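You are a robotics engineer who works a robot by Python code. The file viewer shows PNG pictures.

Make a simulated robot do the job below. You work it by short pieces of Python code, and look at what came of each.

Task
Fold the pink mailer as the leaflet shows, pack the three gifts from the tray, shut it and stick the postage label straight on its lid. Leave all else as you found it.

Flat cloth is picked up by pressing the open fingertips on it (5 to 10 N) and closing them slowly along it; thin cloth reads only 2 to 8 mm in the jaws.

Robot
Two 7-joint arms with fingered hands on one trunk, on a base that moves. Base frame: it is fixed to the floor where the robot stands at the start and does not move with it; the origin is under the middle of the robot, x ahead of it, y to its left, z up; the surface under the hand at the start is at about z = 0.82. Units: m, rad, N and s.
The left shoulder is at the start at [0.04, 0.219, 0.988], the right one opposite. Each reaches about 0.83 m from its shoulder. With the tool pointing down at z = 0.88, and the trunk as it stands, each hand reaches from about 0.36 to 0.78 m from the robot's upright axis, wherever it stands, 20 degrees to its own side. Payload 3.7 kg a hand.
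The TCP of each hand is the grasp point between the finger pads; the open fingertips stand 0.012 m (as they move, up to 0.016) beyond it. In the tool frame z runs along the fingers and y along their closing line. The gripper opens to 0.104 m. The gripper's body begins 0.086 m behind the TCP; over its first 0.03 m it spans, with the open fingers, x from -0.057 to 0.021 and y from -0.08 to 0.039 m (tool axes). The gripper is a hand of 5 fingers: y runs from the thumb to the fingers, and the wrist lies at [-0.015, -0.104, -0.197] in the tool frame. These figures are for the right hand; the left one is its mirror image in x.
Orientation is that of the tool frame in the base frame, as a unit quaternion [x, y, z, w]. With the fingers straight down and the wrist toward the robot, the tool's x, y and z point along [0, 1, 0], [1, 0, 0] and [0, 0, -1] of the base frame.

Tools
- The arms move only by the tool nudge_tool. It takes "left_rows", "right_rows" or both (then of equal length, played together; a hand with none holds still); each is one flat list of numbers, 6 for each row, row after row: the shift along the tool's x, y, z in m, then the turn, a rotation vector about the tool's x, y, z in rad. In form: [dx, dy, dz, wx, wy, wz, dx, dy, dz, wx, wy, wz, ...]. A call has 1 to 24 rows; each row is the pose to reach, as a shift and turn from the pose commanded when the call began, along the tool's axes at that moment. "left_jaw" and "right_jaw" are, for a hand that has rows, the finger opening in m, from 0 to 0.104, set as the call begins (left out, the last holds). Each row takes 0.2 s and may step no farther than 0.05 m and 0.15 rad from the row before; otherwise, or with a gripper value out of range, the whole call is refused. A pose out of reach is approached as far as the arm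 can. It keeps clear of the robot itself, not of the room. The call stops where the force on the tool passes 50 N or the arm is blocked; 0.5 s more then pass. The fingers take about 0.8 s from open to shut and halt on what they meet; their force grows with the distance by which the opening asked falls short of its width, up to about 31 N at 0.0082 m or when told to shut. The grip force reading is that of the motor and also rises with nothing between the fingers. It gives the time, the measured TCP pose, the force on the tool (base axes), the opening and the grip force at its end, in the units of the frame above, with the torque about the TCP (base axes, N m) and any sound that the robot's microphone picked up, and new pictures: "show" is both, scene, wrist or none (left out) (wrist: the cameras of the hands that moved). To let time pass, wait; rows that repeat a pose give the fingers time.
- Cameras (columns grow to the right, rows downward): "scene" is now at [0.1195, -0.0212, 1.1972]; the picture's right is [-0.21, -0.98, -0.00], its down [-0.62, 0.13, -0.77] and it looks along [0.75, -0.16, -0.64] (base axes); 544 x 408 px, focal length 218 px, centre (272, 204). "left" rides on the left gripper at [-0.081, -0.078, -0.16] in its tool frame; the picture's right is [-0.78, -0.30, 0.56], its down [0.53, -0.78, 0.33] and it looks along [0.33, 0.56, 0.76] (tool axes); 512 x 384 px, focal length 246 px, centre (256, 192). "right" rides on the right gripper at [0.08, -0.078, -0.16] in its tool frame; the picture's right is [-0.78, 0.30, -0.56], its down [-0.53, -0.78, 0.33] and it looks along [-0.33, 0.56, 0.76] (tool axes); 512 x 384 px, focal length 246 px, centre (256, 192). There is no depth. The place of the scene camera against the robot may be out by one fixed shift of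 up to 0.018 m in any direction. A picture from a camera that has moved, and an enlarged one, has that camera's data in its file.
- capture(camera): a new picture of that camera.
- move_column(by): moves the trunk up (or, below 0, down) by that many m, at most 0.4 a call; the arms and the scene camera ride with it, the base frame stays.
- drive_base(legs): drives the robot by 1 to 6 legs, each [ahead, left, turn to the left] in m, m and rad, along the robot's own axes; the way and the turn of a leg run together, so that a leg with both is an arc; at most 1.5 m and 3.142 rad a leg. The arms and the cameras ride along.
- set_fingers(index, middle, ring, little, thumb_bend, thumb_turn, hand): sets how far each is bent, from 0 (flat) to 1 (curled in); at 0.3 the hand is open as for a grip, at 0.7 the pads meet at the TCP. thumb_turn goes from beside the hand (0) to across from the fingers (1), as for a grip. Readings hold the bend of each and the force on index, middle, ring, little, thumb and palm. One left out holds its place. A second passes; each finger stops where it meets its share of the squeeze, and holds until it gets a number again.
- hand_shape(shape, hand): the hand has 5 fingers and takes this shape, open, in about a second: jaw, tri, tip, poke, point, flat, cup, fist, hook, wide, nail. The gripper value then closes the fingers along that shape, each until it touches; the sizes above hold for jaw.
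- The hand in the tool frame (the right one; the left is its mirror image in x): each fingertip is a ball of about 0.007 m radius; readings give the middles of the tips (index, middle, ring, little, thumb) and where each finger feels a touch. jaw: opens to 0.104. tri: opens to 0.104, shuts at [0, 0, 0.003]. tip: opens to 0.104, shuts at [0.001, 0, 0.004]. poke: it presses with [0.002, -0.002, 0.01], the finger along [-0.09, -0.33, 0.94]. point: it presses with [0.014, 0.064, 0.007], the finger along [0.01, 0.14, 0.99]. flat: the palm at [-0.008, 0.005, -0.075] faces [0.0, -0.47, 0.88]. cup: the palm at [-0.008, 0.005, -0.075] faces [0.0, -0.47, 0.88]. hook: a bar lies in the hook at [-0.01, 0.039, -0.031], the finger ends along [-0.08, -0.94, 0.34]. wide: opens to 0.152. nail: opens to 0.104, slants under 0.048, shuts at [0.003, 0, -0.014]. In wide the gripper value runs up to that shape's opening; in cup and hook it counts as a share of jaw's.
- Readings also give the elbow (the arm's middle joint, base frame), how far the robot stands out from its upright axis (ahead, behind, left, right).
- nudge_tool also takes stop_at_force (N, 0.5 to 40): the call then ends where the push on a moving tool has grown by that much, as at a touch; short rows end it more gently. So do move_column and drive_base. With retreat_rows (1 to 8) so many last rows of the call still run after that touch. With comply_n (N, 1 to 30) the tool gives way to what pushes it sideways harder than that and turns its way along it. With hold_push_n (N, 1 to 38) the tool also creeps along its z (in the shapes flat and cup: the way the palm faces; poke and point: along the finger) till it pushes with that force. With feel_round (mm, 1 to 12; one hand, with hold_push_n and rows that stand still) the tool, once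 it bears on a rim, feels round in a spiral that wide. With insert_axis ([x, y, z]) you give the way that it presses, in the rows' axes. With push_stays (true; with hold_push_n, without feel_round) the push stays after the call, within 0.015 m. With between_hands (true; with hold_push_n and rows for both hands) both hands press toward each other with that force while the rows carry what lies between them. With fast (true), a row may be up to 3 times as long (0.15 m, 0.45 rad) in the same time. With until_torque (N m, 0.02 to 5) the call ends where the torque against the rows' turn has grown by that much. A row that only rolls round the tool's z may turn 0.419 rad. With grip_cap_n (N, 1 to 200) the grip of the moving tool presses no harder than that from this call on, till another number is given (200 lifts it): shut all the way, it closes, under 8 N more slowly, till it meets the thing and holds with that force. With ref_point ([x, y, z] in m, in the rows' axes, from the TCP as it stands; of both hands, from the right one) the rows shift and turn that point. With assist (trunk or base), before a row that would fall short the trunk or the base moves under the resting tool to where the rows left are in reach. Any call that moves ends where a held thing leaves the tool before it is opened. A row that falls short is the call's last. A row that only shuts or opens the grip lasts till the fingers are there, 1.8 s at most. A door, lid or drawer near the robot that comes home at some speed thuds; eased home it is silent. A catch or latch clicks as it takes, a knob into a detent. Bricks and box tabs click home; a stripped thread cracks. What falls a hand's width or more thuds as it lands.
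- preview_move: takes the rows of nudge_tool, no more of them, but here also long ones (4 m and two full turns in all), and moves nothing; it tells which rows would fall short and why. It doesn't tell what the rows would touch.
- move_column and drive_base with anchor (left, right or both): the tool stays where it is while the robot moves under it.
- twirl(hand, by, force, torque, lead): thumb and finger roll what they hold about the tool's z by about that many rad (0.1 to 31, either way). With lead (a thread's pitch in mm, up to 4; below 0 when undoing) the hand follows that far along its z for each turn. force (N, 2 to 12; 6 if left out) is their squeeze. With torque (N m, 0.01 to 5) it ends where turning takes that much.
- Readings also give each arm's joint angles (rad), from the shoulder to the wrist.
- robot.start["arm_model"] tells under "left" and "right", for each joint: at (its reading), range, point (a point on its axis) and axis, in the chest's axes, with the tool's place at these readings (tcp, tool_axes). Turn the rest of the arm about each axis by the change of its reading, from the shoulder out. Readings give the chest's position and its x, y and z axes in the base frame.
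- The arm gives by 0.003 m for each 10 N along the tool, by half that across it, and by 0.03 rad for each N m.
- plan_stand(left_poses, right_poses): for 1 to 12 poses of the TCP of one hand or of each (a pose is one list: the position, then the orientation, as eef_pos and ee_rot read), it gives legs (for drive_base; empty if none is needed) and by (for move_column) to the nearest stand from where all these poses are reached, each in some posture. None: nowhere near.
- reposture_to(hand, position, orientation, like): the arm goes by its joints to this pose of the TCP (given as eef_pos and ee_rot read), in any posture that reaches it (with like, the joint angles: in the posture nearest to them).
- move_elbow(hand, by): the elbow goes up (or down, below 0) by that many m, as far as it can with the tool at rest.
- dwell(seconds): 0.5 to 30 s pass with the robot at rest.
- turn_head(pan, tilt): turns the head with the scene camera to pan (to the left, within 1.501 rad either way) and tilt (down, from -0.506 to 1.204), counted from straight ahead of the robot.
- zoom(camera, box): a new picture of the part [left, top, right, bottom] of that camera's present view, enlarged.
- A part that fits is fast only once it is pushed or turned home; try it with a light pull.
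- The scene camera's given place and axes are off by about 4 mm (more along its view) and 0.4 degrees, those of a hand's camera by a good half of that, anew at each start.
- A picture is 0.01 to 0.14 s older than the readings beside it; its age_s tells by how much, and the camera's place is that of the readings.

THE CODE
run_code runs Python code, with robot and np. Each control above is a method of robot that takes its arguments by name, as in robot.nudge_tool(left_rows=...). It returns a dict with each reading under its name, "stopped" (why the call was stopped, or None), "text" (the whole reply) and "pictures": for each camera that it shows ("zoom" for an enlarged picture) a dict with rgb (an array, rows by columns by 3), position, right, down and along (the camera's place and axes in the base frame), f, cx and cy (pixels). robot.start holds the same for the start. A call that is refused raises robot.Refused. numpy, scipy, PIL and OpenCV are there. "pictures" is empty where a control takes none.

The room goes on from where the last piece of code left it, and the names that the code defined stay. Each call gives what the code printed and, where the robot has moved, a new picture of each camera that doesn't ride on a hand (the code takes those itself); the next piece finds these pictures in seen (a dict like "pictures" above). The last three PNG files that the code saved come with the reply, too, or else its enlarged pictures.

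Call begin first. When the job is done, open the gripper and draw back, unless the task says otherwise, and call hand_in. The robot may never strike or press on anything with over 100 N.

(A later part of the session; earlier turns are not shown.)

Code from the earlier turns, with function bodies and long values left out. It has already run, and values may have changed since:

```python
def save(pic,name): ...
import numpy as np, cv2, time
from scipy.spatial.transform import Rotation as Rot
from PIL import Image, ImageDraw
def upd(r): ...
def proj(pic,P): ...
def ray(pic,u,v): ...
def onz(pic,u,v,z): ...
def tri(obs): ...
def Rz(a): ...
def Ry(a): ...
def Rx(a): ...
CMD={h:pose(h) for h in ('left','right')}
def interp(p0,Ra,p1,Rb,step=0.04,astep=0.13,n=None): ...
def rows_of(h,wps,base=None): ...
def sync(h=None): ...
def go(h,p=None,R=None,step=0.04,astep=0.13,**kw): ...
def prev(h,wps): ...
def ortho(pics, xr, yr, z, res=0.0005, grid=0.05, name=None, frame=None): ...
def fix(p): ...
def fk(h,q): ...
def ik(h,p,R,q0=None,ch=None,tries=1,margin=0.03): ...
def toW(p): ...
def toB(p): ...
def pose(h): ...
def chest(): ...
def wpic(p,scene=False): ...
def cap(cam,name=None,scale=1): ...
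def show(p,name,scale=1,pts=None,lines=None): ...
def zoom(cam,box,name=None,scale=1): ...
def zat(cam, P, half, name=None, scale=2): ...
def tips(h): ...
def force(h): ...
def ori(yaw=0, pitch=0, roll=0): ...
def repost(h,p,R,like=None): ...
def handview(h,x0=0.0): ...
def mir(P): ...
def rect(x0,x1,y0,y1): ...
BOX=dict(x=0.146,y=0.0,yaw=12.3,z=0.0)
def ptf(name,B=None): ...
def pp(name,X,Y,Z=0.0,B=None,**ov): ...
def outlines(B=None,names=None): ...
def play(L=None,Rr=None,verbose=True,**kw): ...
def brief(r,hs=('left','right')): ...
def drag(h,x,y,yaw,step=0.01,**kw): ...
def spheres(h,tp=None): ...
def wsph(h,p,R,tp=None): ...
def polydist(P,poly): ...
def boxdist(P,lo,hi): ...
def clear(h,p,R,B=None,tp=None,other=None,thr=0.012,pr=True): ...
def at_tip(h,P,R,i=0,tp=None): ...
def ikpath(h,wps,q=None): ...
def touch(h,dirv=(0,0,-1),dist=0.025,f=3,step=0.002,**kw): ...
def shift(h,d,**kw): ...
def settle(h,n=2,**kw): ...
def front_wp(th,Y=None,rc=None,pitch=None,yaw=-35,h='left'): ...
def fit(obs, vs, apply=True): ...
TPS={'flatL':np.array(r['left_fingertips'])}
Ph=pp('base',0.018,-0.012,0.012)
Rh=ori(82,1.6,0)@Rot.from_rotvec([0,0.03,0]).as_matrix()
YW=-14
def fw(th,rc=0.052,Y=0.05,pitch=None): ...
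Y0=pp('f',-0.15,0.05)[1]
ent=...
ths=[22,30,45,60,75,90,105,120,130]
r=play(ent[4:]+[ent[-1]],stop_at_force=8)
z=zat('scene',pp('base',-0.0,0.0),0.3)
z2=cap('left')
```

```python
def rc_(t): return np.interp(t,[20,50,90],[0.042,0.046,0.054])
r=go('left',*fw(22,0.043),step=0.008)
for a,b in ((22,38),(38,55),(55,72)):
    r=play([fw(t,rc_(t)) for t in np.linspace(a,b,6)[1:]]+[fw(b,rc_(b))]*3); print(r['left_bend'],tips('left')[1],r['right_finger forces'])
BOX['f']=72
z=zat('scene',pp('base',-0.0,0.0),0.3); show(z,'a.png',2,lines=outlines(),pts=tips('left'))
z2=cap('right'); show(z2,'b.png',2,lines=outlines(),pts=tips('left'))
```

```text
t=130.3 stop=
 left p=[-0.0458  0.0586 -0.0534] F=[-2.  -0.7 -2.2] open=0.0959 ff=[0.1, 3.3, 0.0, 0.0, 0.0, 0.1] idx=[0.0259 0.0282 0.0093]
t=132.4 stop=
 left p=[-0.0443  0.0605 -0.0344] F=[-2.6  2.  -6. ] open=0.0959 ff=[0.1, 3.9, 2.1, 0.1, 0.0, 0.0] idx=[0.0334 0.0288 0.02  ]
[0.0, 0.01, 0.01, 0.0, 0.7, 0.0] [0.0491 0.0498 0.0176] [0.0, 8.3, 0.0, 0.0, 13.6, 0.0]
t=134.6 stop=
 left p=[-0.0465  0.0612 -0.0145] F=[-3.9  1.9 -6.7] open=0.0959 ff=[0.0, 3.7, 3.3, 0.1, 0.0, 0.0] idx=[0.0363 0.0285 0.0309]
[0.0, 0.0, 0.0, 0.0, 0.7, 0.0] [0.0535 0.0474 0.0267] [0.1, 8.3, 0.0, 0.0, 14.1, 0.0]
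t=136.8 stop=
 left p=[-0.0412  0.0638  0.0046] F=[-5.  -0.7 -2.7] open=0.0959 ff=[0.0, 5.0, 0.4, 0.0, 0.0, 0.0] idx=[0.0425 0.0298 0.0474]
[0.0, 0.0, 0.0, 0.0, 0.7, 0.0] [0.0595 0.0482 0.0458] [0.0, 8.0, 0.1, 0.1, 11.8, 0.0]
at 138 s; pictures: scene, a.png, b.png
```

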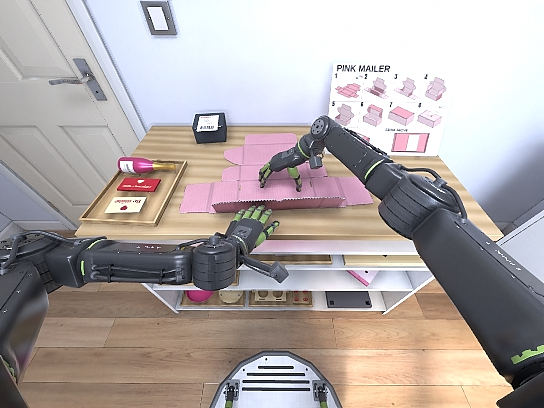

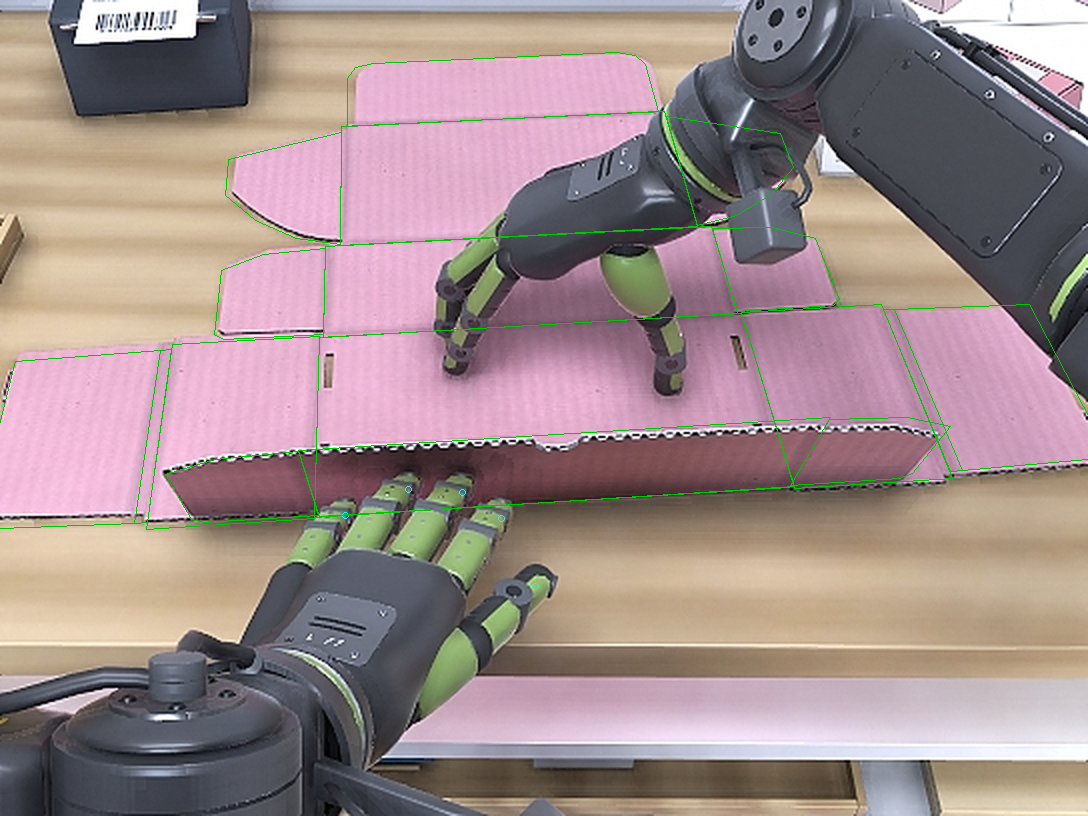

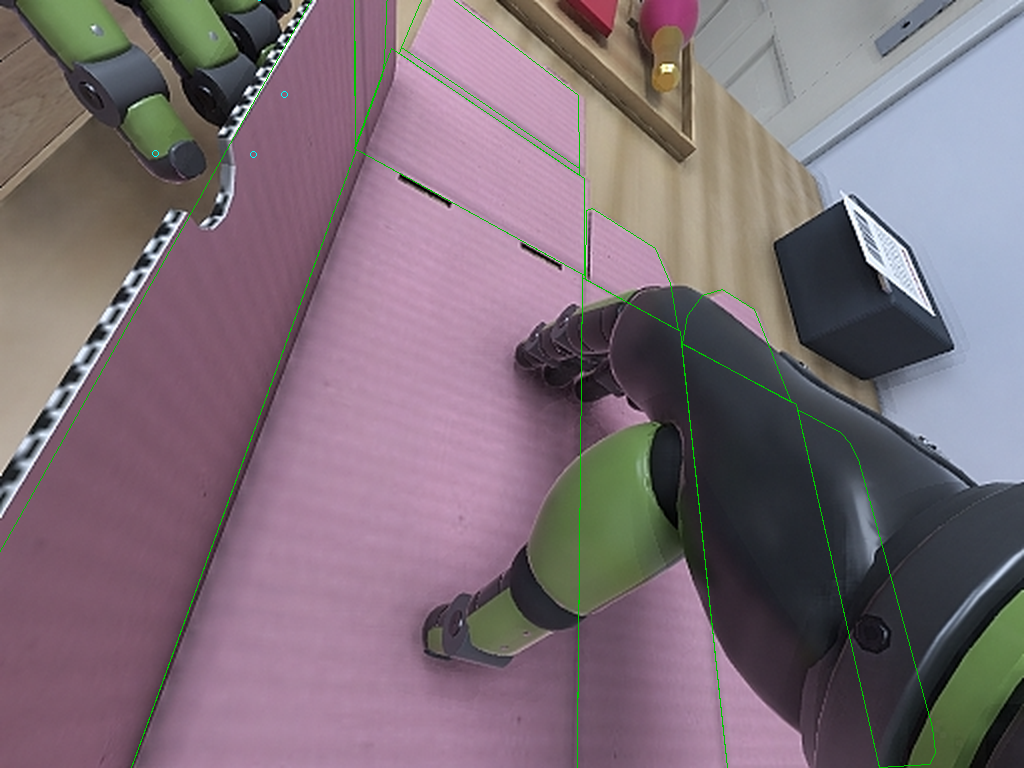

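```python
BOX['x']+=0.002
def rc_(t): return np.interp(t,[20,50,72,100],[0.042,0.046,0.05,0.062])
for a,b in ((72,95),(95,120)):
    r=play([fw(t,rc_(t)) for t in np.linspace(a,b,7)[1:]]+[fw(b,rc_(b))]*2); print(tips('left')[1],r['right_finger forces'])
BOX['f']=120
z=zat('scene',pp('base',-0.0,0.0),0.3); show(z,'a.png',2,lines=outlines(),pts=tips('left'))
z2=cap('right'); show(z2,'b.png',2,lines=outlines(),pts=tips('left'))
r=play([fw(t,0.062) for t in np.linspace(120,55,10)[1:]]+[fw(55,0.062)]*3)
BOX['f']=90
z3=cap('right'); show(z3,'c.png',2,lines=outlines(),pts=tips('left'))
```

```text
t=141.7 stop=
 left p=[-0.0168  0.0657  0.0203] F=[-3.8 -1.1 -2. ] open=0.0959 ff=[0.1, 3.8, 0.1, 0.0, 0.0, 0.0] idx=[0.0674 0.0317 0.0619]
[0.0851 0.0513 0.0591] [0.0, 9.2, 0.0, 0.0, 10.7, 0.0]
t=143.9 stop=
 left p=[0.0086 0.0676 0.0229] F=[-3.5 -0.1  0.6] open=0.0959 ff=[0.0, 3.2, 0.0, 0.0, 0.0, 0.1] idx=[0.0934 0.0329 0.0628]
[0.1116 0.0517 0.0666] [0.1, 9.7, 0.0, 0.0, 10.5, 0.0]
t=147.8 stop=
 left p=[-0.0544  0.0626 -0.0082] F=[-0.4  0.7 -0.5] open=0.0959 ff=[0.0, 0.1, 0.0, 0.0, 0.0, 0.0] idx=[0.0275 0.0296 0.0387]
at 148 s; pictures: scene, a.png, b.png, c.png
```

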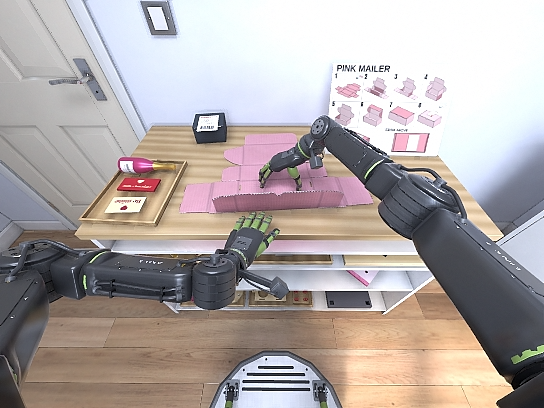

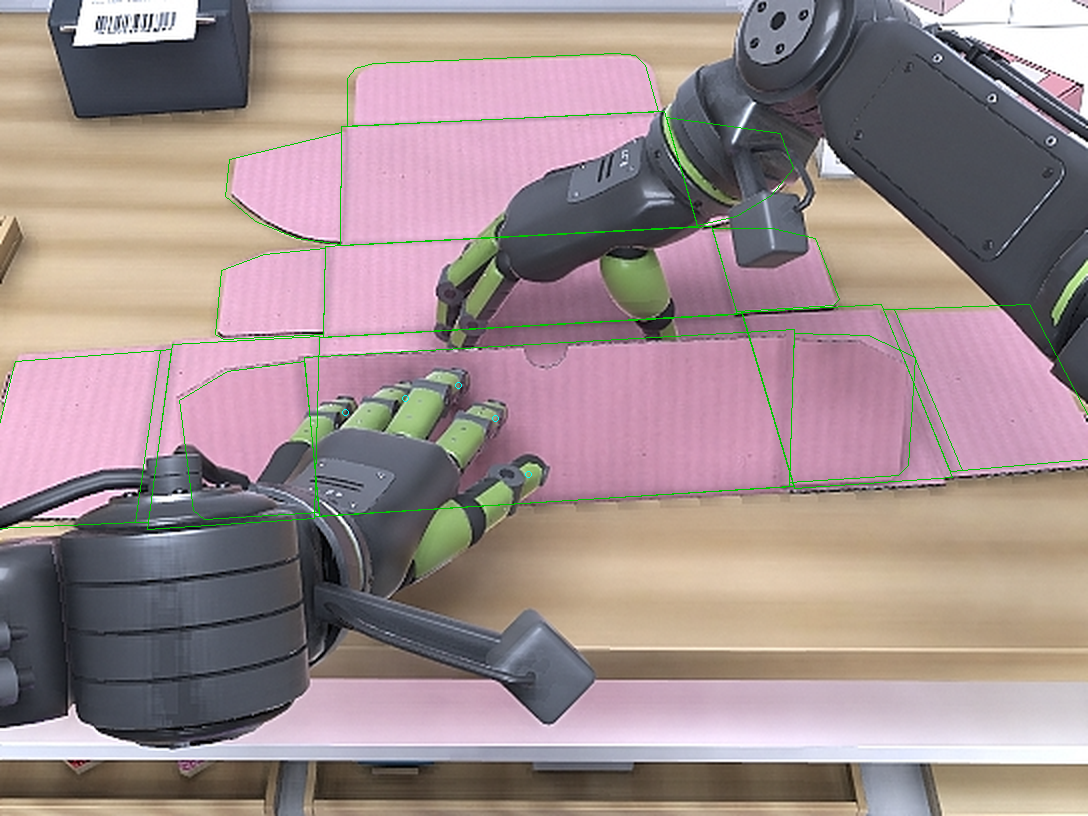

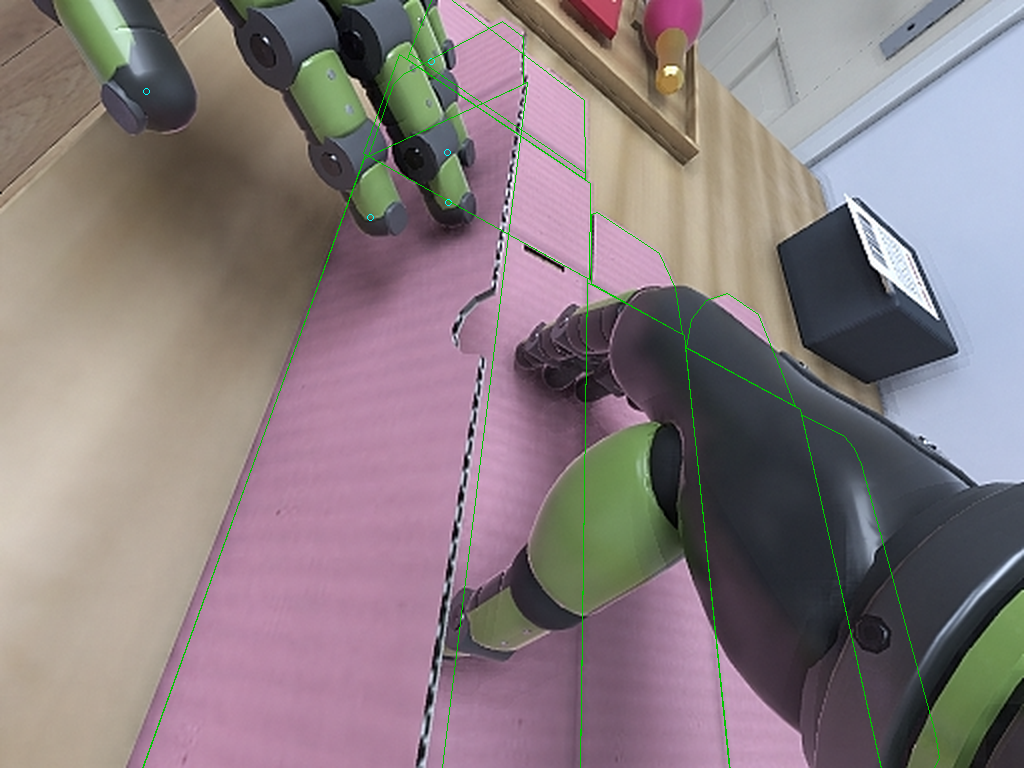

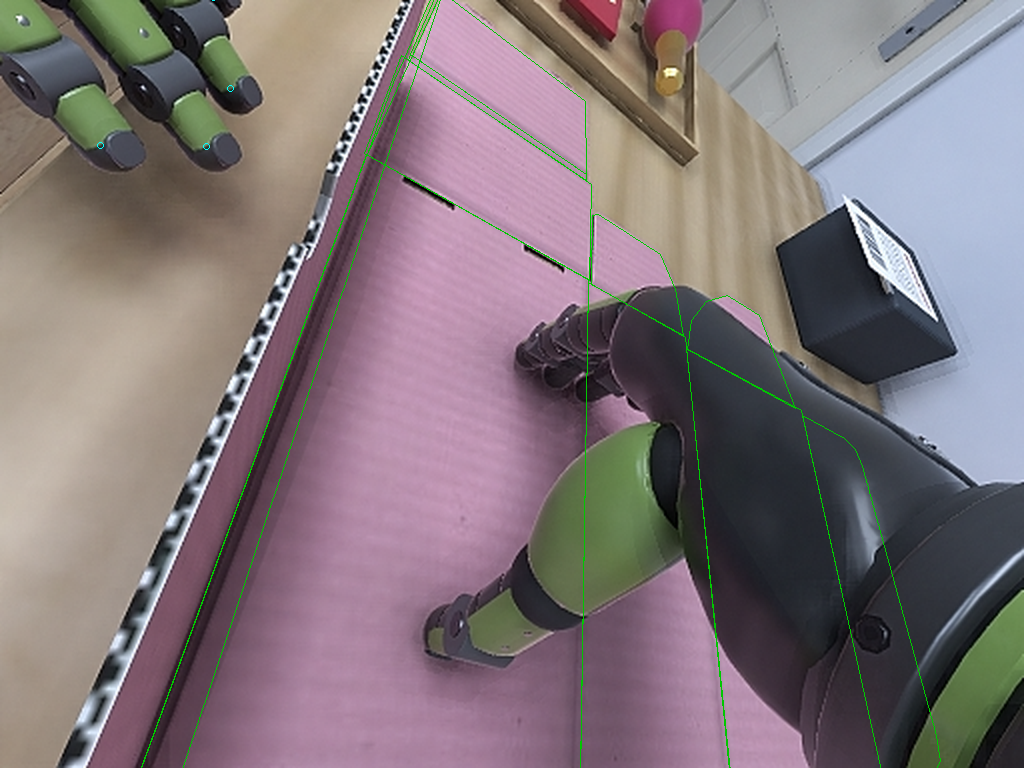

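```python
def edgeang(pic,scale,name,X0,Y0,X1,Y1,uvs,var=None,rng=(-20,200)):
    # angle of hinge `var` such that the panel's edge passes through the pixels uvs
    var=var or name; best=[]
    for a in np.arange(*rng,0.25):
        A=pp(name,X0,Y0,**{var:a}); B_=pp(name,X1,Y1,**{var:a}); e=0
        for u,v in uvs:
            o,d=ray(pic,u/scale,v/scale); n=np.cross(d,B_-A); n/=np.linalg.norm(n); e+=((A-o)@n)**2
        best.append((e,a))
    e=np.array(best); idx=[i for i in range(1,len(e)-1) if e[i,0]<e[i-1,0] and e[i,0]<=e[i+1,0]]
    return [(float(e[i,1]),round(float(np.sqrt(e[i,0]/len(uvs))*1000),1)) for i in idx]
print(edgeang(z2,2,'f',-0.151,-0.1,-0.151,0.1,[(425,750),(478,365),(505,210),(523,90)]))
print(edgeang(z3,2,'f',-0.151,-0.1,-0.151,0.1,[(75,760),(298,250),(338,160),(400,15)]))
upd(robot.dwell(seconds=15))
z4=cap('right'); 
Image.fromarray(np.hstack([z3['rgb'],z4['rgb']])).save('a.png')
```

```text
[(116.75, 0.9), (190.75, 1.8)]
[(83.0, 0.9)]
at 165 s; pictures: scene, a.png
```

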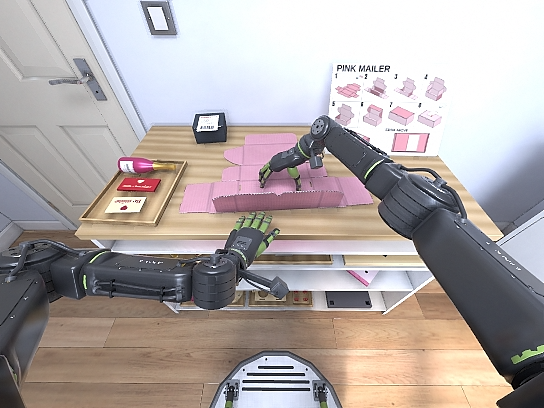

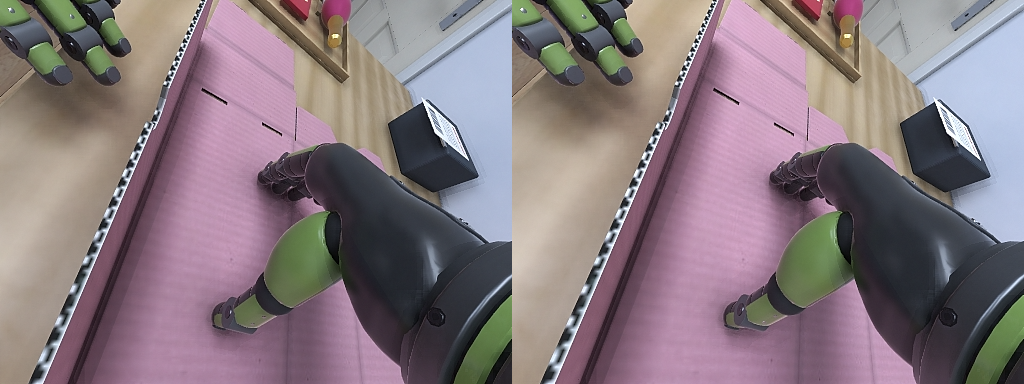

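```python
r=play([fw(t,0.06) for t in np.linspace(55,129,20)[1:]]+[fw(129,0.06)]*2); print(tips('left')[1],r['right_finger forces'])
z2=cap('right'); BOX['f']=125; show(z2,'b.png',2,lines=outlines(),pts=tips('left'))
r=play([fw(t,0.06) for t in np.linspace(129,60,10)[1:]]+[fw(60,0.06)]*3)
BOX['f']=90
z3=cap('right'); show(z3,'c.png',2,lines=outlines(),pts=tips('left'))
z=zat('scene',pp('base',-0.0,0.0),0.3); show(z,'a.png',2,lines=outlines(),pts=tips('left'))
```

```text
t=171.7 stop=
 left p=[0.0163 0.068  0.0178] F=[-2.5 -0.8  2.5] open=0.0959 ff=[0.0, 3.5, 0.0, 0.0, 0.0, 0.1] idx=[0.1016 0.0338 0.0572]
[0.1204 0.0534 0.0569] [0.0, 8.9, 0.0, 0.0, 11.1, 0.0]
t=174.8 stop=
 left p=[-0.0509  0.0615  0.0026] F=[-0.1 -0.2  0. ] open=0.0959 ff=[0.1, 0.0, 0.1, 0.0, 0.0, 0.0] idx=[0.0324 0.0279 0.0465]
at 176 s; pictures: scene, b.png, c.png, a.png
```

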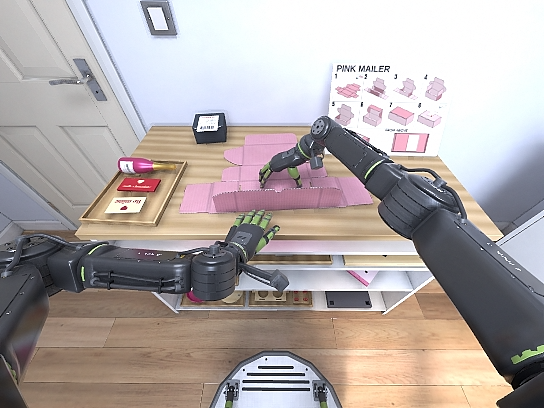

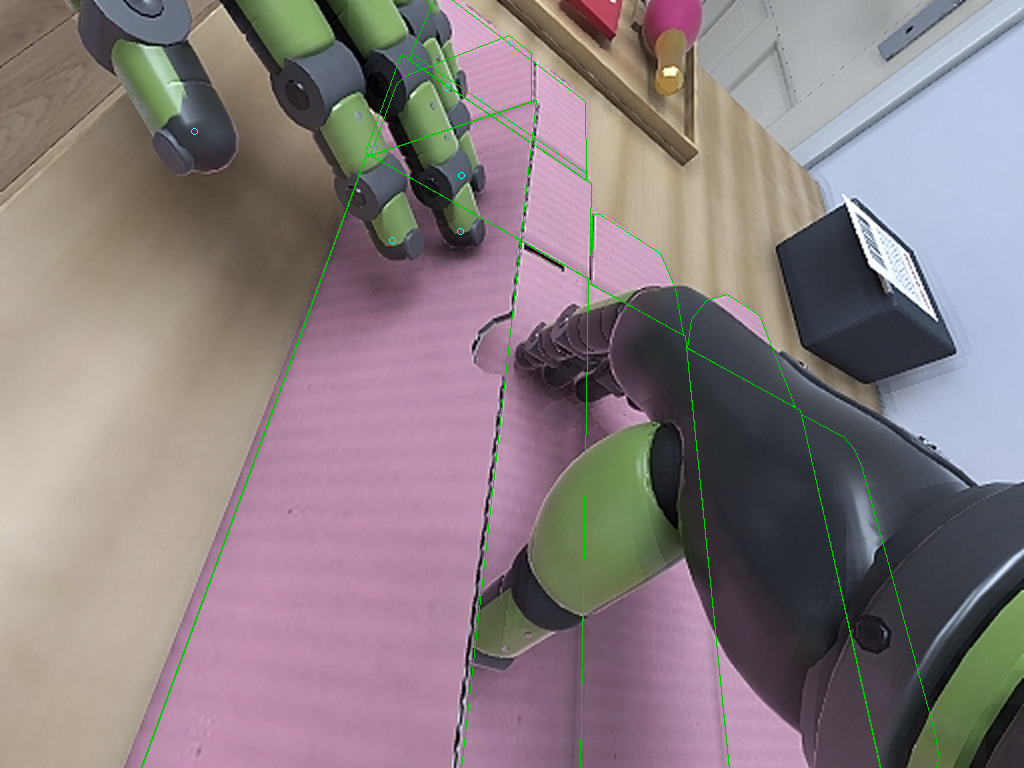

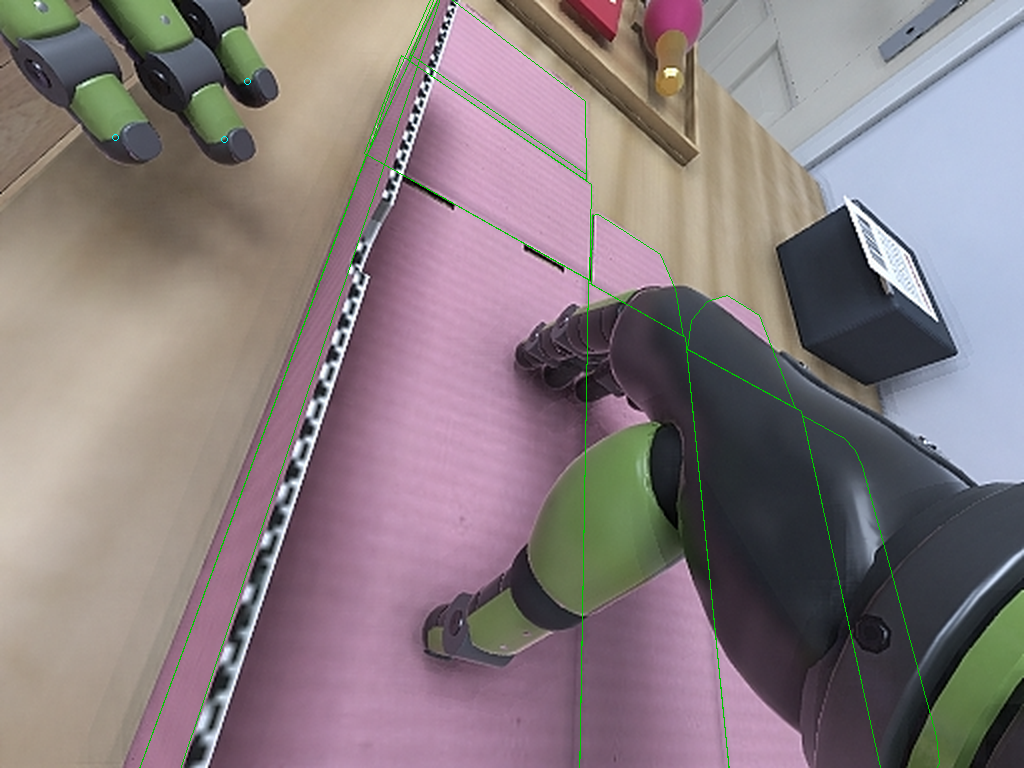

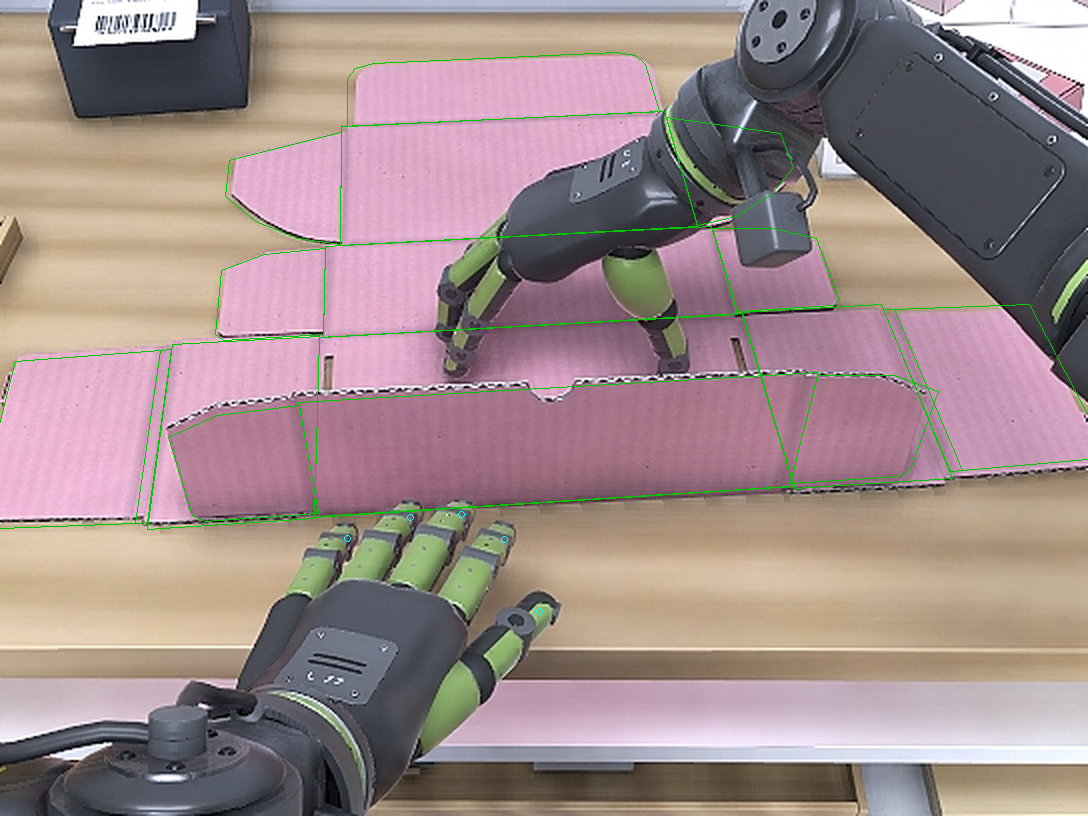

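```python
BOX.update(x=0.1595,y=0.008,yaw=4.8,f=90)
r=shift('right',[0,0,0.03],step=0.01)
r=shift('right',[0.0,-0.03,0.11])
r=shift('right',[0.0,-0.15,0.0])
r=shift('left',[-0.03,0.01,0.09])
upd(robot.hand_shape(shape='jaw',hand='left'))
Rg=ori(BOX['yaw'],12); Pg=pp('f',-0.0675-0.052,0.02)
r=go('left',Pg+[0,0,0.075],Rg,left_jaw=0.06)
print(r['left_joint angles'])
def arc_b(a,p,R,k=1.0):
    c=pp('base',0.0675,0); ax=Rz(BOX['yaw'])@np.array([0,1.,0]); D=Rot.from_rotvec(ax*np.radians(a)).as_matrix()
    return c+D@(p-c),Rot.from_rotvec(ax*np.radians(a*k)).as_matrix()@R
ikpath('left',[arc_b(a,Pg-[0.06,0,0],Rg) for a in range(0,55,5)])
z=zat('scene',pp('base',-0.0,0.0),0.33); show(z,'a.png',2,lines=outlines(),pts=tips('left'))
```

```text
t=179.2 stop=
 right p=[ 0.1765 -0.0012  0.0302] F=[0.3 0.1 0.1] open=0.0947 ff=[0.0, 0.1, 0.0, 0.0, 0.0, 0.0] idx=[0.1782 0.0572 0.029 ]
t=180.3 stop=
 right p=[ 0.1769 -0.0317  0.1405] F=[-0.  -0.2  0.1] open=0.0947 ff=[0.1, 0.0, 0.1, 0.1, 0.0, 0.0] idx=[0.1786 0.0267 0.1394]
t=181.6 stop=
 right p=[ 0.1761 -0.1853  0.1422] F=[-0.2  0.2  0.3] open=0.0947 ff=[0.1, 0.0, 0.0, 0.1, 0.1, 0.0] idx=[ 0.1779 -0.1269  0.1413]
 ! left err 0.0182 0.011
 >> ['left hand out of reach, approached as far as the arm can: row 3 (row 3: joint 4 at its end (1 is at the shoulder); short by 0.016 m and 0.0 rad)']
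t=183.4 stop=
 left p=[-0.0747  0.0708  0.0767] F=[ 0.2  0.7 -0.1] open=0.0959 ff=[0.1, 0.0, 0.0, 0.0, 0.0, 0.1] idx=[0.0087 0.0372 0.1204]
t=186.1 stop=
 left p=[0.0883 0.0223 0.1309] F=[0.2 0.1 0.6] open=0.0602 ff=[0.0, 0.0, 0.0, 0.1, 0.0, 0.1] idx=[0.126  0.0195 0.1352]
[1.326, 0.323, -1.325, 1.855, 0.52, -1.712, 1.4]
ik err mm [0. 0. 0. 0. 0. 0. 0. 0. 0. 0. 0.] [ 1.68 -0.19 -1.12  0.23  1.18 -1.79  0.49]
at 186 s; pictures: scene, a.png
```

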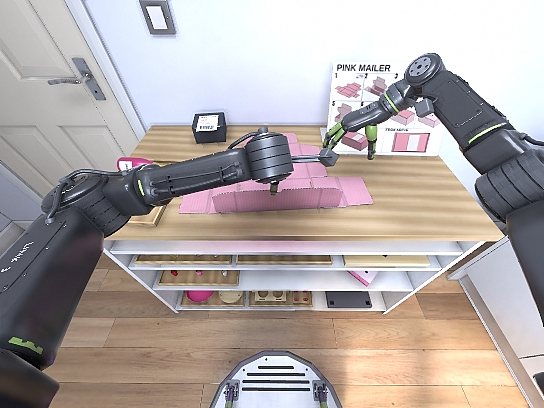

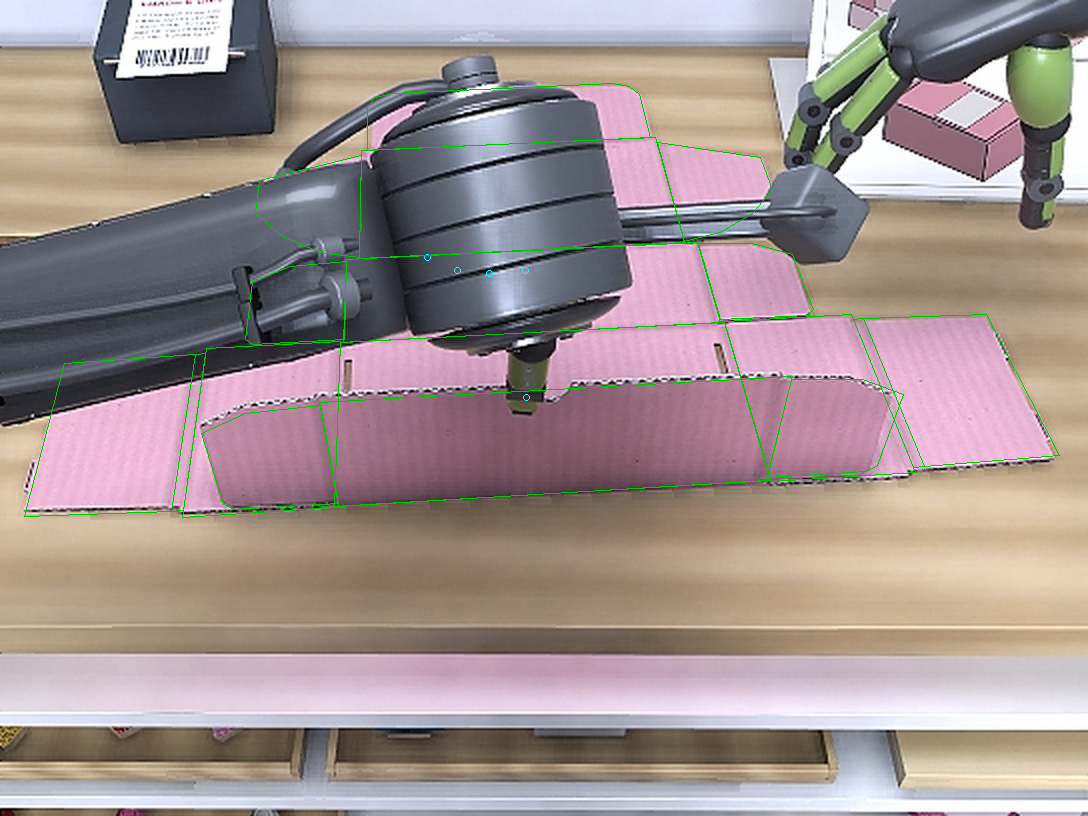

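```python
r=upd(robot.hand_shape(shape='tri',hand='left')); print(r['left_fingertips'])
r=settle('left',4,left_jaw=0.05); print(r['left_fingertips'])
r=go('left',Pg,Rg,step=0.02)
r=settle('left',6,left_jaw=0.0,grip_cap_n=18); print(r['left_fingertips'],r['left_grasp_force'])
r=shift('left',[0,0,0.003])
drag('left',0.10,-0.015,0,step=0.008)
z=zat('scene',pp('base',-0.0,0.0),0.36); show(z,'a.png',2,lines=outlines(),pts=tips('left'))
z2=cap('right'); show(z2,'b.png',2,lines=outlines(),pts=tips('left'))
```

```text
[[-0.0088, 0.0586, 0.0032], [0.0089, 0.058, 0.0045], [0.0253, -0.0085, -0.0506], [0.0372, -0.0082, -0.0565], [0.0004, -0.0594, 0.0021]]
t=191.2 stop=
 left p=[0.0895 0.022  0.1281] F=[ 0.1 -0.4 -0.9] open=0.0493 ff=[0.1, 0.1, 0.0, 0.0, 0.1, 0.0] idx=[0.1225 0.017  0.1304]
[[-0.0078, 0.0322, 0.0045], [0.0092, 0.0325, 0.0038], [0.0257, -0.0073, -0.055], [0.0368, -0.0078, -0.0622], [-0.0002, -0.033, 0.0028]]
t=193.1 stop=
 left p=[0.0906 0.0201 0.0542] F=[ 0.5 -1.  -0.1] open=0.0493 ff=[0.1, 0.1, 0.0, 0.0, 0.0, 0.1] idx=[0.1236 0.0151 0.0566]
t=196.0 stop=
 left p=[0.0905 0.02   0.0541] F=[ 0.  -0.5 -0.9] open=0.0000 ff=[10.7, 6.0, 0.0, 0.1, 16.8, 0.0] idx=[0.0965 0.017  0.0506]
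[[-0.0035, 0.0049, 0.0046], [0.009, 0.0056, 0.0029], [0.0255, -0.0072, -0.0622], [0.0364, -0.0076, -0.0682], [0.0008, -0.0076, 0.0026]] 17.5
t=196.8 stop=
 left p=[0.0901 0.0203 0.0561] F=[-0.4 -0.1 -0.9] open=0.0000 ff=[10.8, 6.1, 0.1, 0.1, 16.7, 0.1] idx=[0.0962 0.0174 0.0526]
t=198.8 stop=
 left p=[0.0325 0.0039 0.0574] F=[-0.3 -1.  -1.4] open=0.0000 ff=[11.6, 6.2, 0.0, 0.0, 17.1, 0.1] idx=[0.0383 0.0004 0.0539]
at 200 s; pictures: scene, a.png, b.png
```

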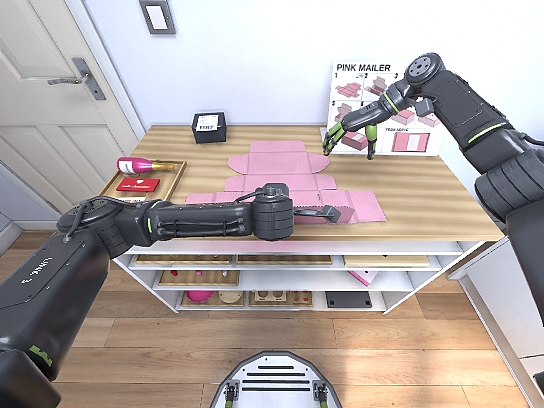

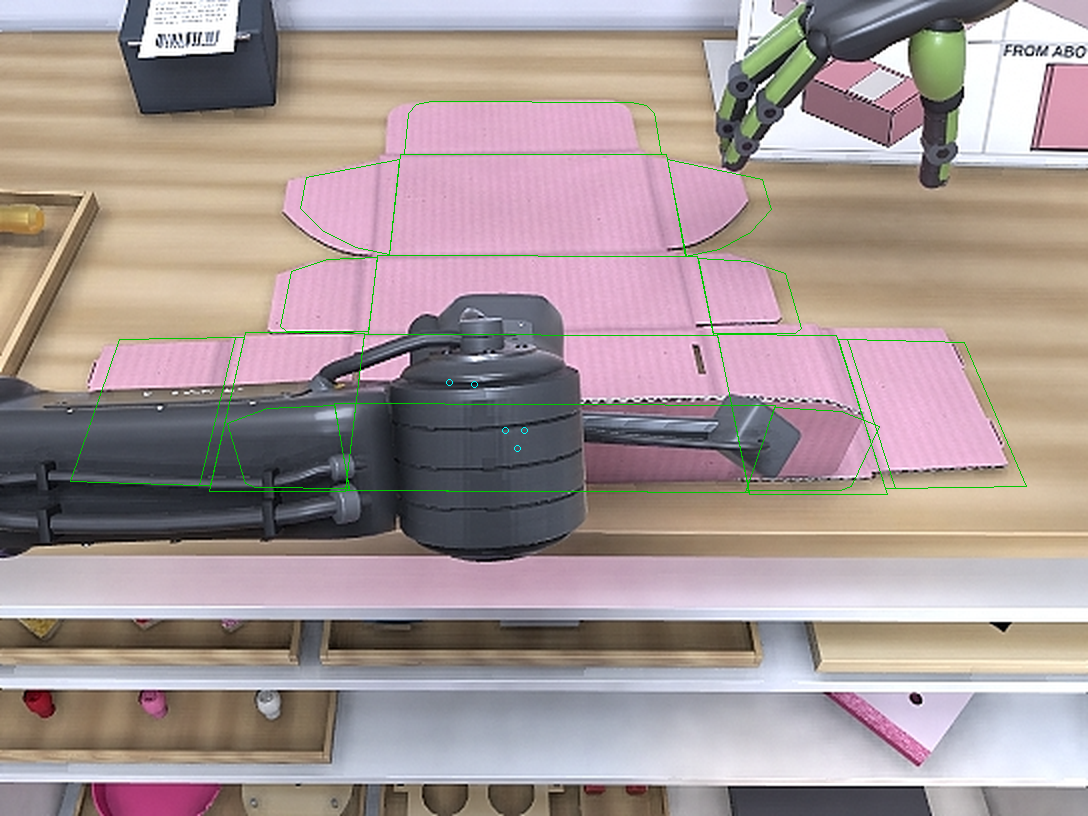

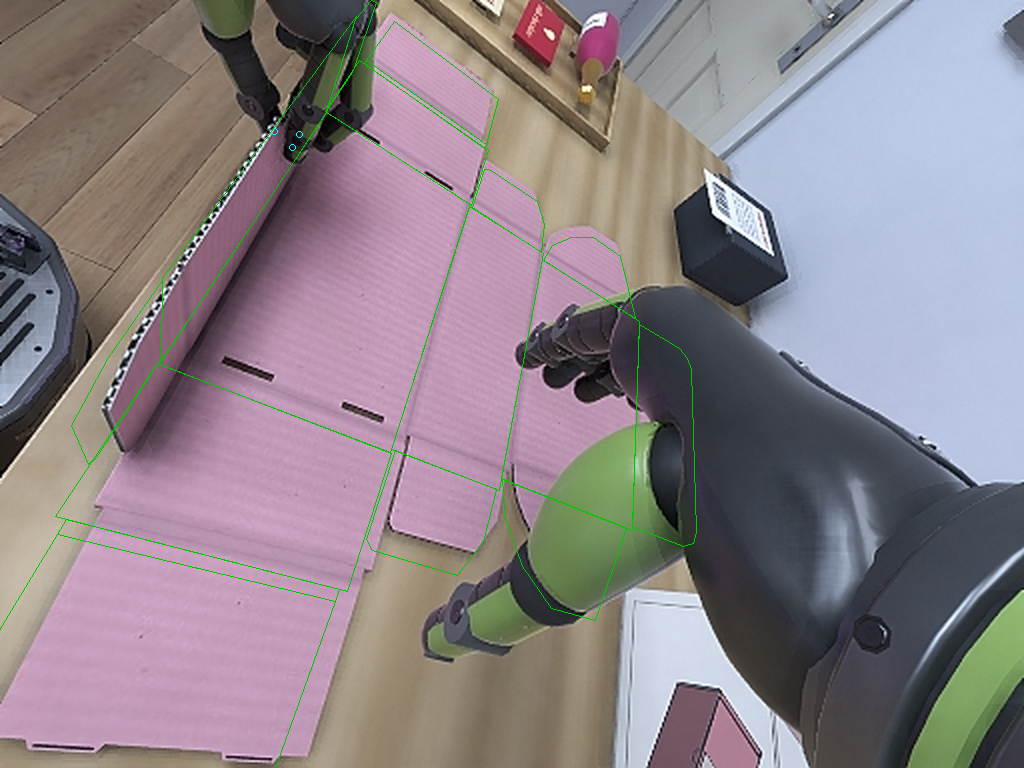

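```python
fit([(z2,2,'base',-0.049,-0.118,223,360),(z2,2,'base',0.049,-0.118,383,420),(z2,2,'sir',0.0615,-0.297,310,756),(z2,2,'ebr',0.133,-0.185,475,551),(z2,2,'base',0.049,0.118,451,189),(z2,2,'base',0.022,0.118,427,173),
 (z,2,'sir',0.0615,-0.297,945,328),(z,2,'sir',-0.0615,-0.297,1005,465),(z,2,'sil',0.0615,0.297,100,345),(z,2,'dl',0.248,0.188,288,180),(z,2,'dr',0.208,-0.188,747,199)],['x','y','yaw'])
Ph=pp('base',0.102,-0.045,0.0105); Rh=ori(BOX['yaw']+84,1.6,0)@Rot.from_rotvec([0,0.03,0]).as_matrix()
print(ik('right',Ph,Rh))
pl,Rl=CMD['left']
for a in (0,30,40,50,55):
    w=arc_b(a,pl,Rl)
    B=dict(BOX,pitch=a,b=a); c=pp('base',0.0675,0); c2=pp('base',0.0675,0,B=B); B.update(x=B['x']+c[0]-c2[0],y=B['y']+c[1]-c2[1],z=B['z']+c[2]-c2[2])
    print(a,end=' '); clear('right',Ph,Rh,B=B,other=w)
```

```text
{'x': 0.1036, 'y': -0.0045, 'yaw': 1.9619} res mm [1.3 0.7 2.6 3.3 2.6 0.6 3.3 2.2 0.9 3.7 2.5]
(np.float64(0.016728818550868774), array([ 1.3334,  0.0732, -1.1904,  0.3649,  1.8141, -1.279 , -1.3478]), array([-0.0872, -0.1761,  0.2601]))
0 b:thumbtip -3 lid:ringtip 10 ebr:thumbtip 10 table:thumbtip 0
30 b:thumbtip -3 lid:ringtip 10 ebr:thumbtip 10 table:thumbtip 0
40 f:cam 5 b:thumbtip -3 lid:ringtip 10 efr:cam 6 ebr:thumbtip 10 table:thumbtip 0
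50 f:cam 6 b:thumbtip -3 lid:ringtip 10 efr:cam 8 ebr:thumbtip 10 table:thumbtip 0
55 f:cam -0 b:thumbtip -3 lid:ringtip 10 efr:cam 1 ebr:thumbtip 10 table:thumbtip 0
at 200 s; pictures: none, as the robot has not moved
```

```python
drag('left',0.078,-0.01,0.5,step=0.005)
z2=cap('right'); show(z2,'b.png',2,lines=outlines(),pts=tips('left'))
Ph=pp('base',0.104,-0.045,0.0105); Rh=ori(BOX['yaw']+84,1.6,0)@Rot.from_rotvec([0,0.03,0]).as_matrix()
print(ik('right',Ph,Rh))
r=go('right',Ph+[0,0,0.02],Rh)
r=touch('right',f=4,dist=0.03)
r=shift('right',[0,0,-0.011],step=0.003); r=settle('right',2)
z=zat('scene',pp('base',-0.0,0.0),0.36); show(z,'a.png',2,lines=outlines(),pts=tips('right'))
z3=cap('right'); show(z3,'c.png',2,lines=outlines(),pts=tips('left'))
```

```text
t=203.1 stop=
 left p=[0.0084 0.0016 0.0582] F=[-0.4 -0.6 -0.1] open=0.0000 ff=[11.7, 6.3, 0.0, 0.0, 17.3, 0.0] idx=[ 0.0117 -0.0038  0.0554]
(np.float64(8.871465636891787e-05), array([ 1.3061,  0.1307, -1.1586,  0.4723,  1.7714, -1.2887, -1.2756]), array([-0.0906, -0.2369,  0.2351]))
t=205.3 stop=
 right p=[ 0.184  -0.0542  0.0311] F=[-0.4 -0.8  0.4] open=0.0947 ff=[0.0, 0.0, 0.1, 0.0, 0.0, 0.0] idx=[0.1833 0.0043 0.03  ]
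 ! right err 0.0108 0.005
t=208.3 stop=stopped in row 12 (right hand): the force on the tool changed by as mu
 right p=[ 0.1833 -0.0546  0.0128] F=[ 0.2 -0.3  0.5] open=0.0947 ff=[0.0, 0.6, 0.0, 0.0, 0.8, 0.0] idx=[0.1824 0.0039 0.0117]
t=209.7 stop=
 right p=[ 0.1831 -0.0539  0.0128] F=[-0.3 -1.4 18.9] open=0.0916 ff=[0.1, 9.1, 0.0, 0.0, 10.4, 0.0] idx=[0.1823 0.0045 0.0116]
t=210.6 stop=
 right p=[ 0.1833 -0.0536  0.013 ] F=[-2.8 -4.3 20.1] open=0.0926 ff=[0.0, 11.4, 0.0, 0.1, 8.9, 0.0] idx=[0.1825 0.0049 0.012 ]
at 211 s; pictures: scene, b.png, a.png, c.png
```

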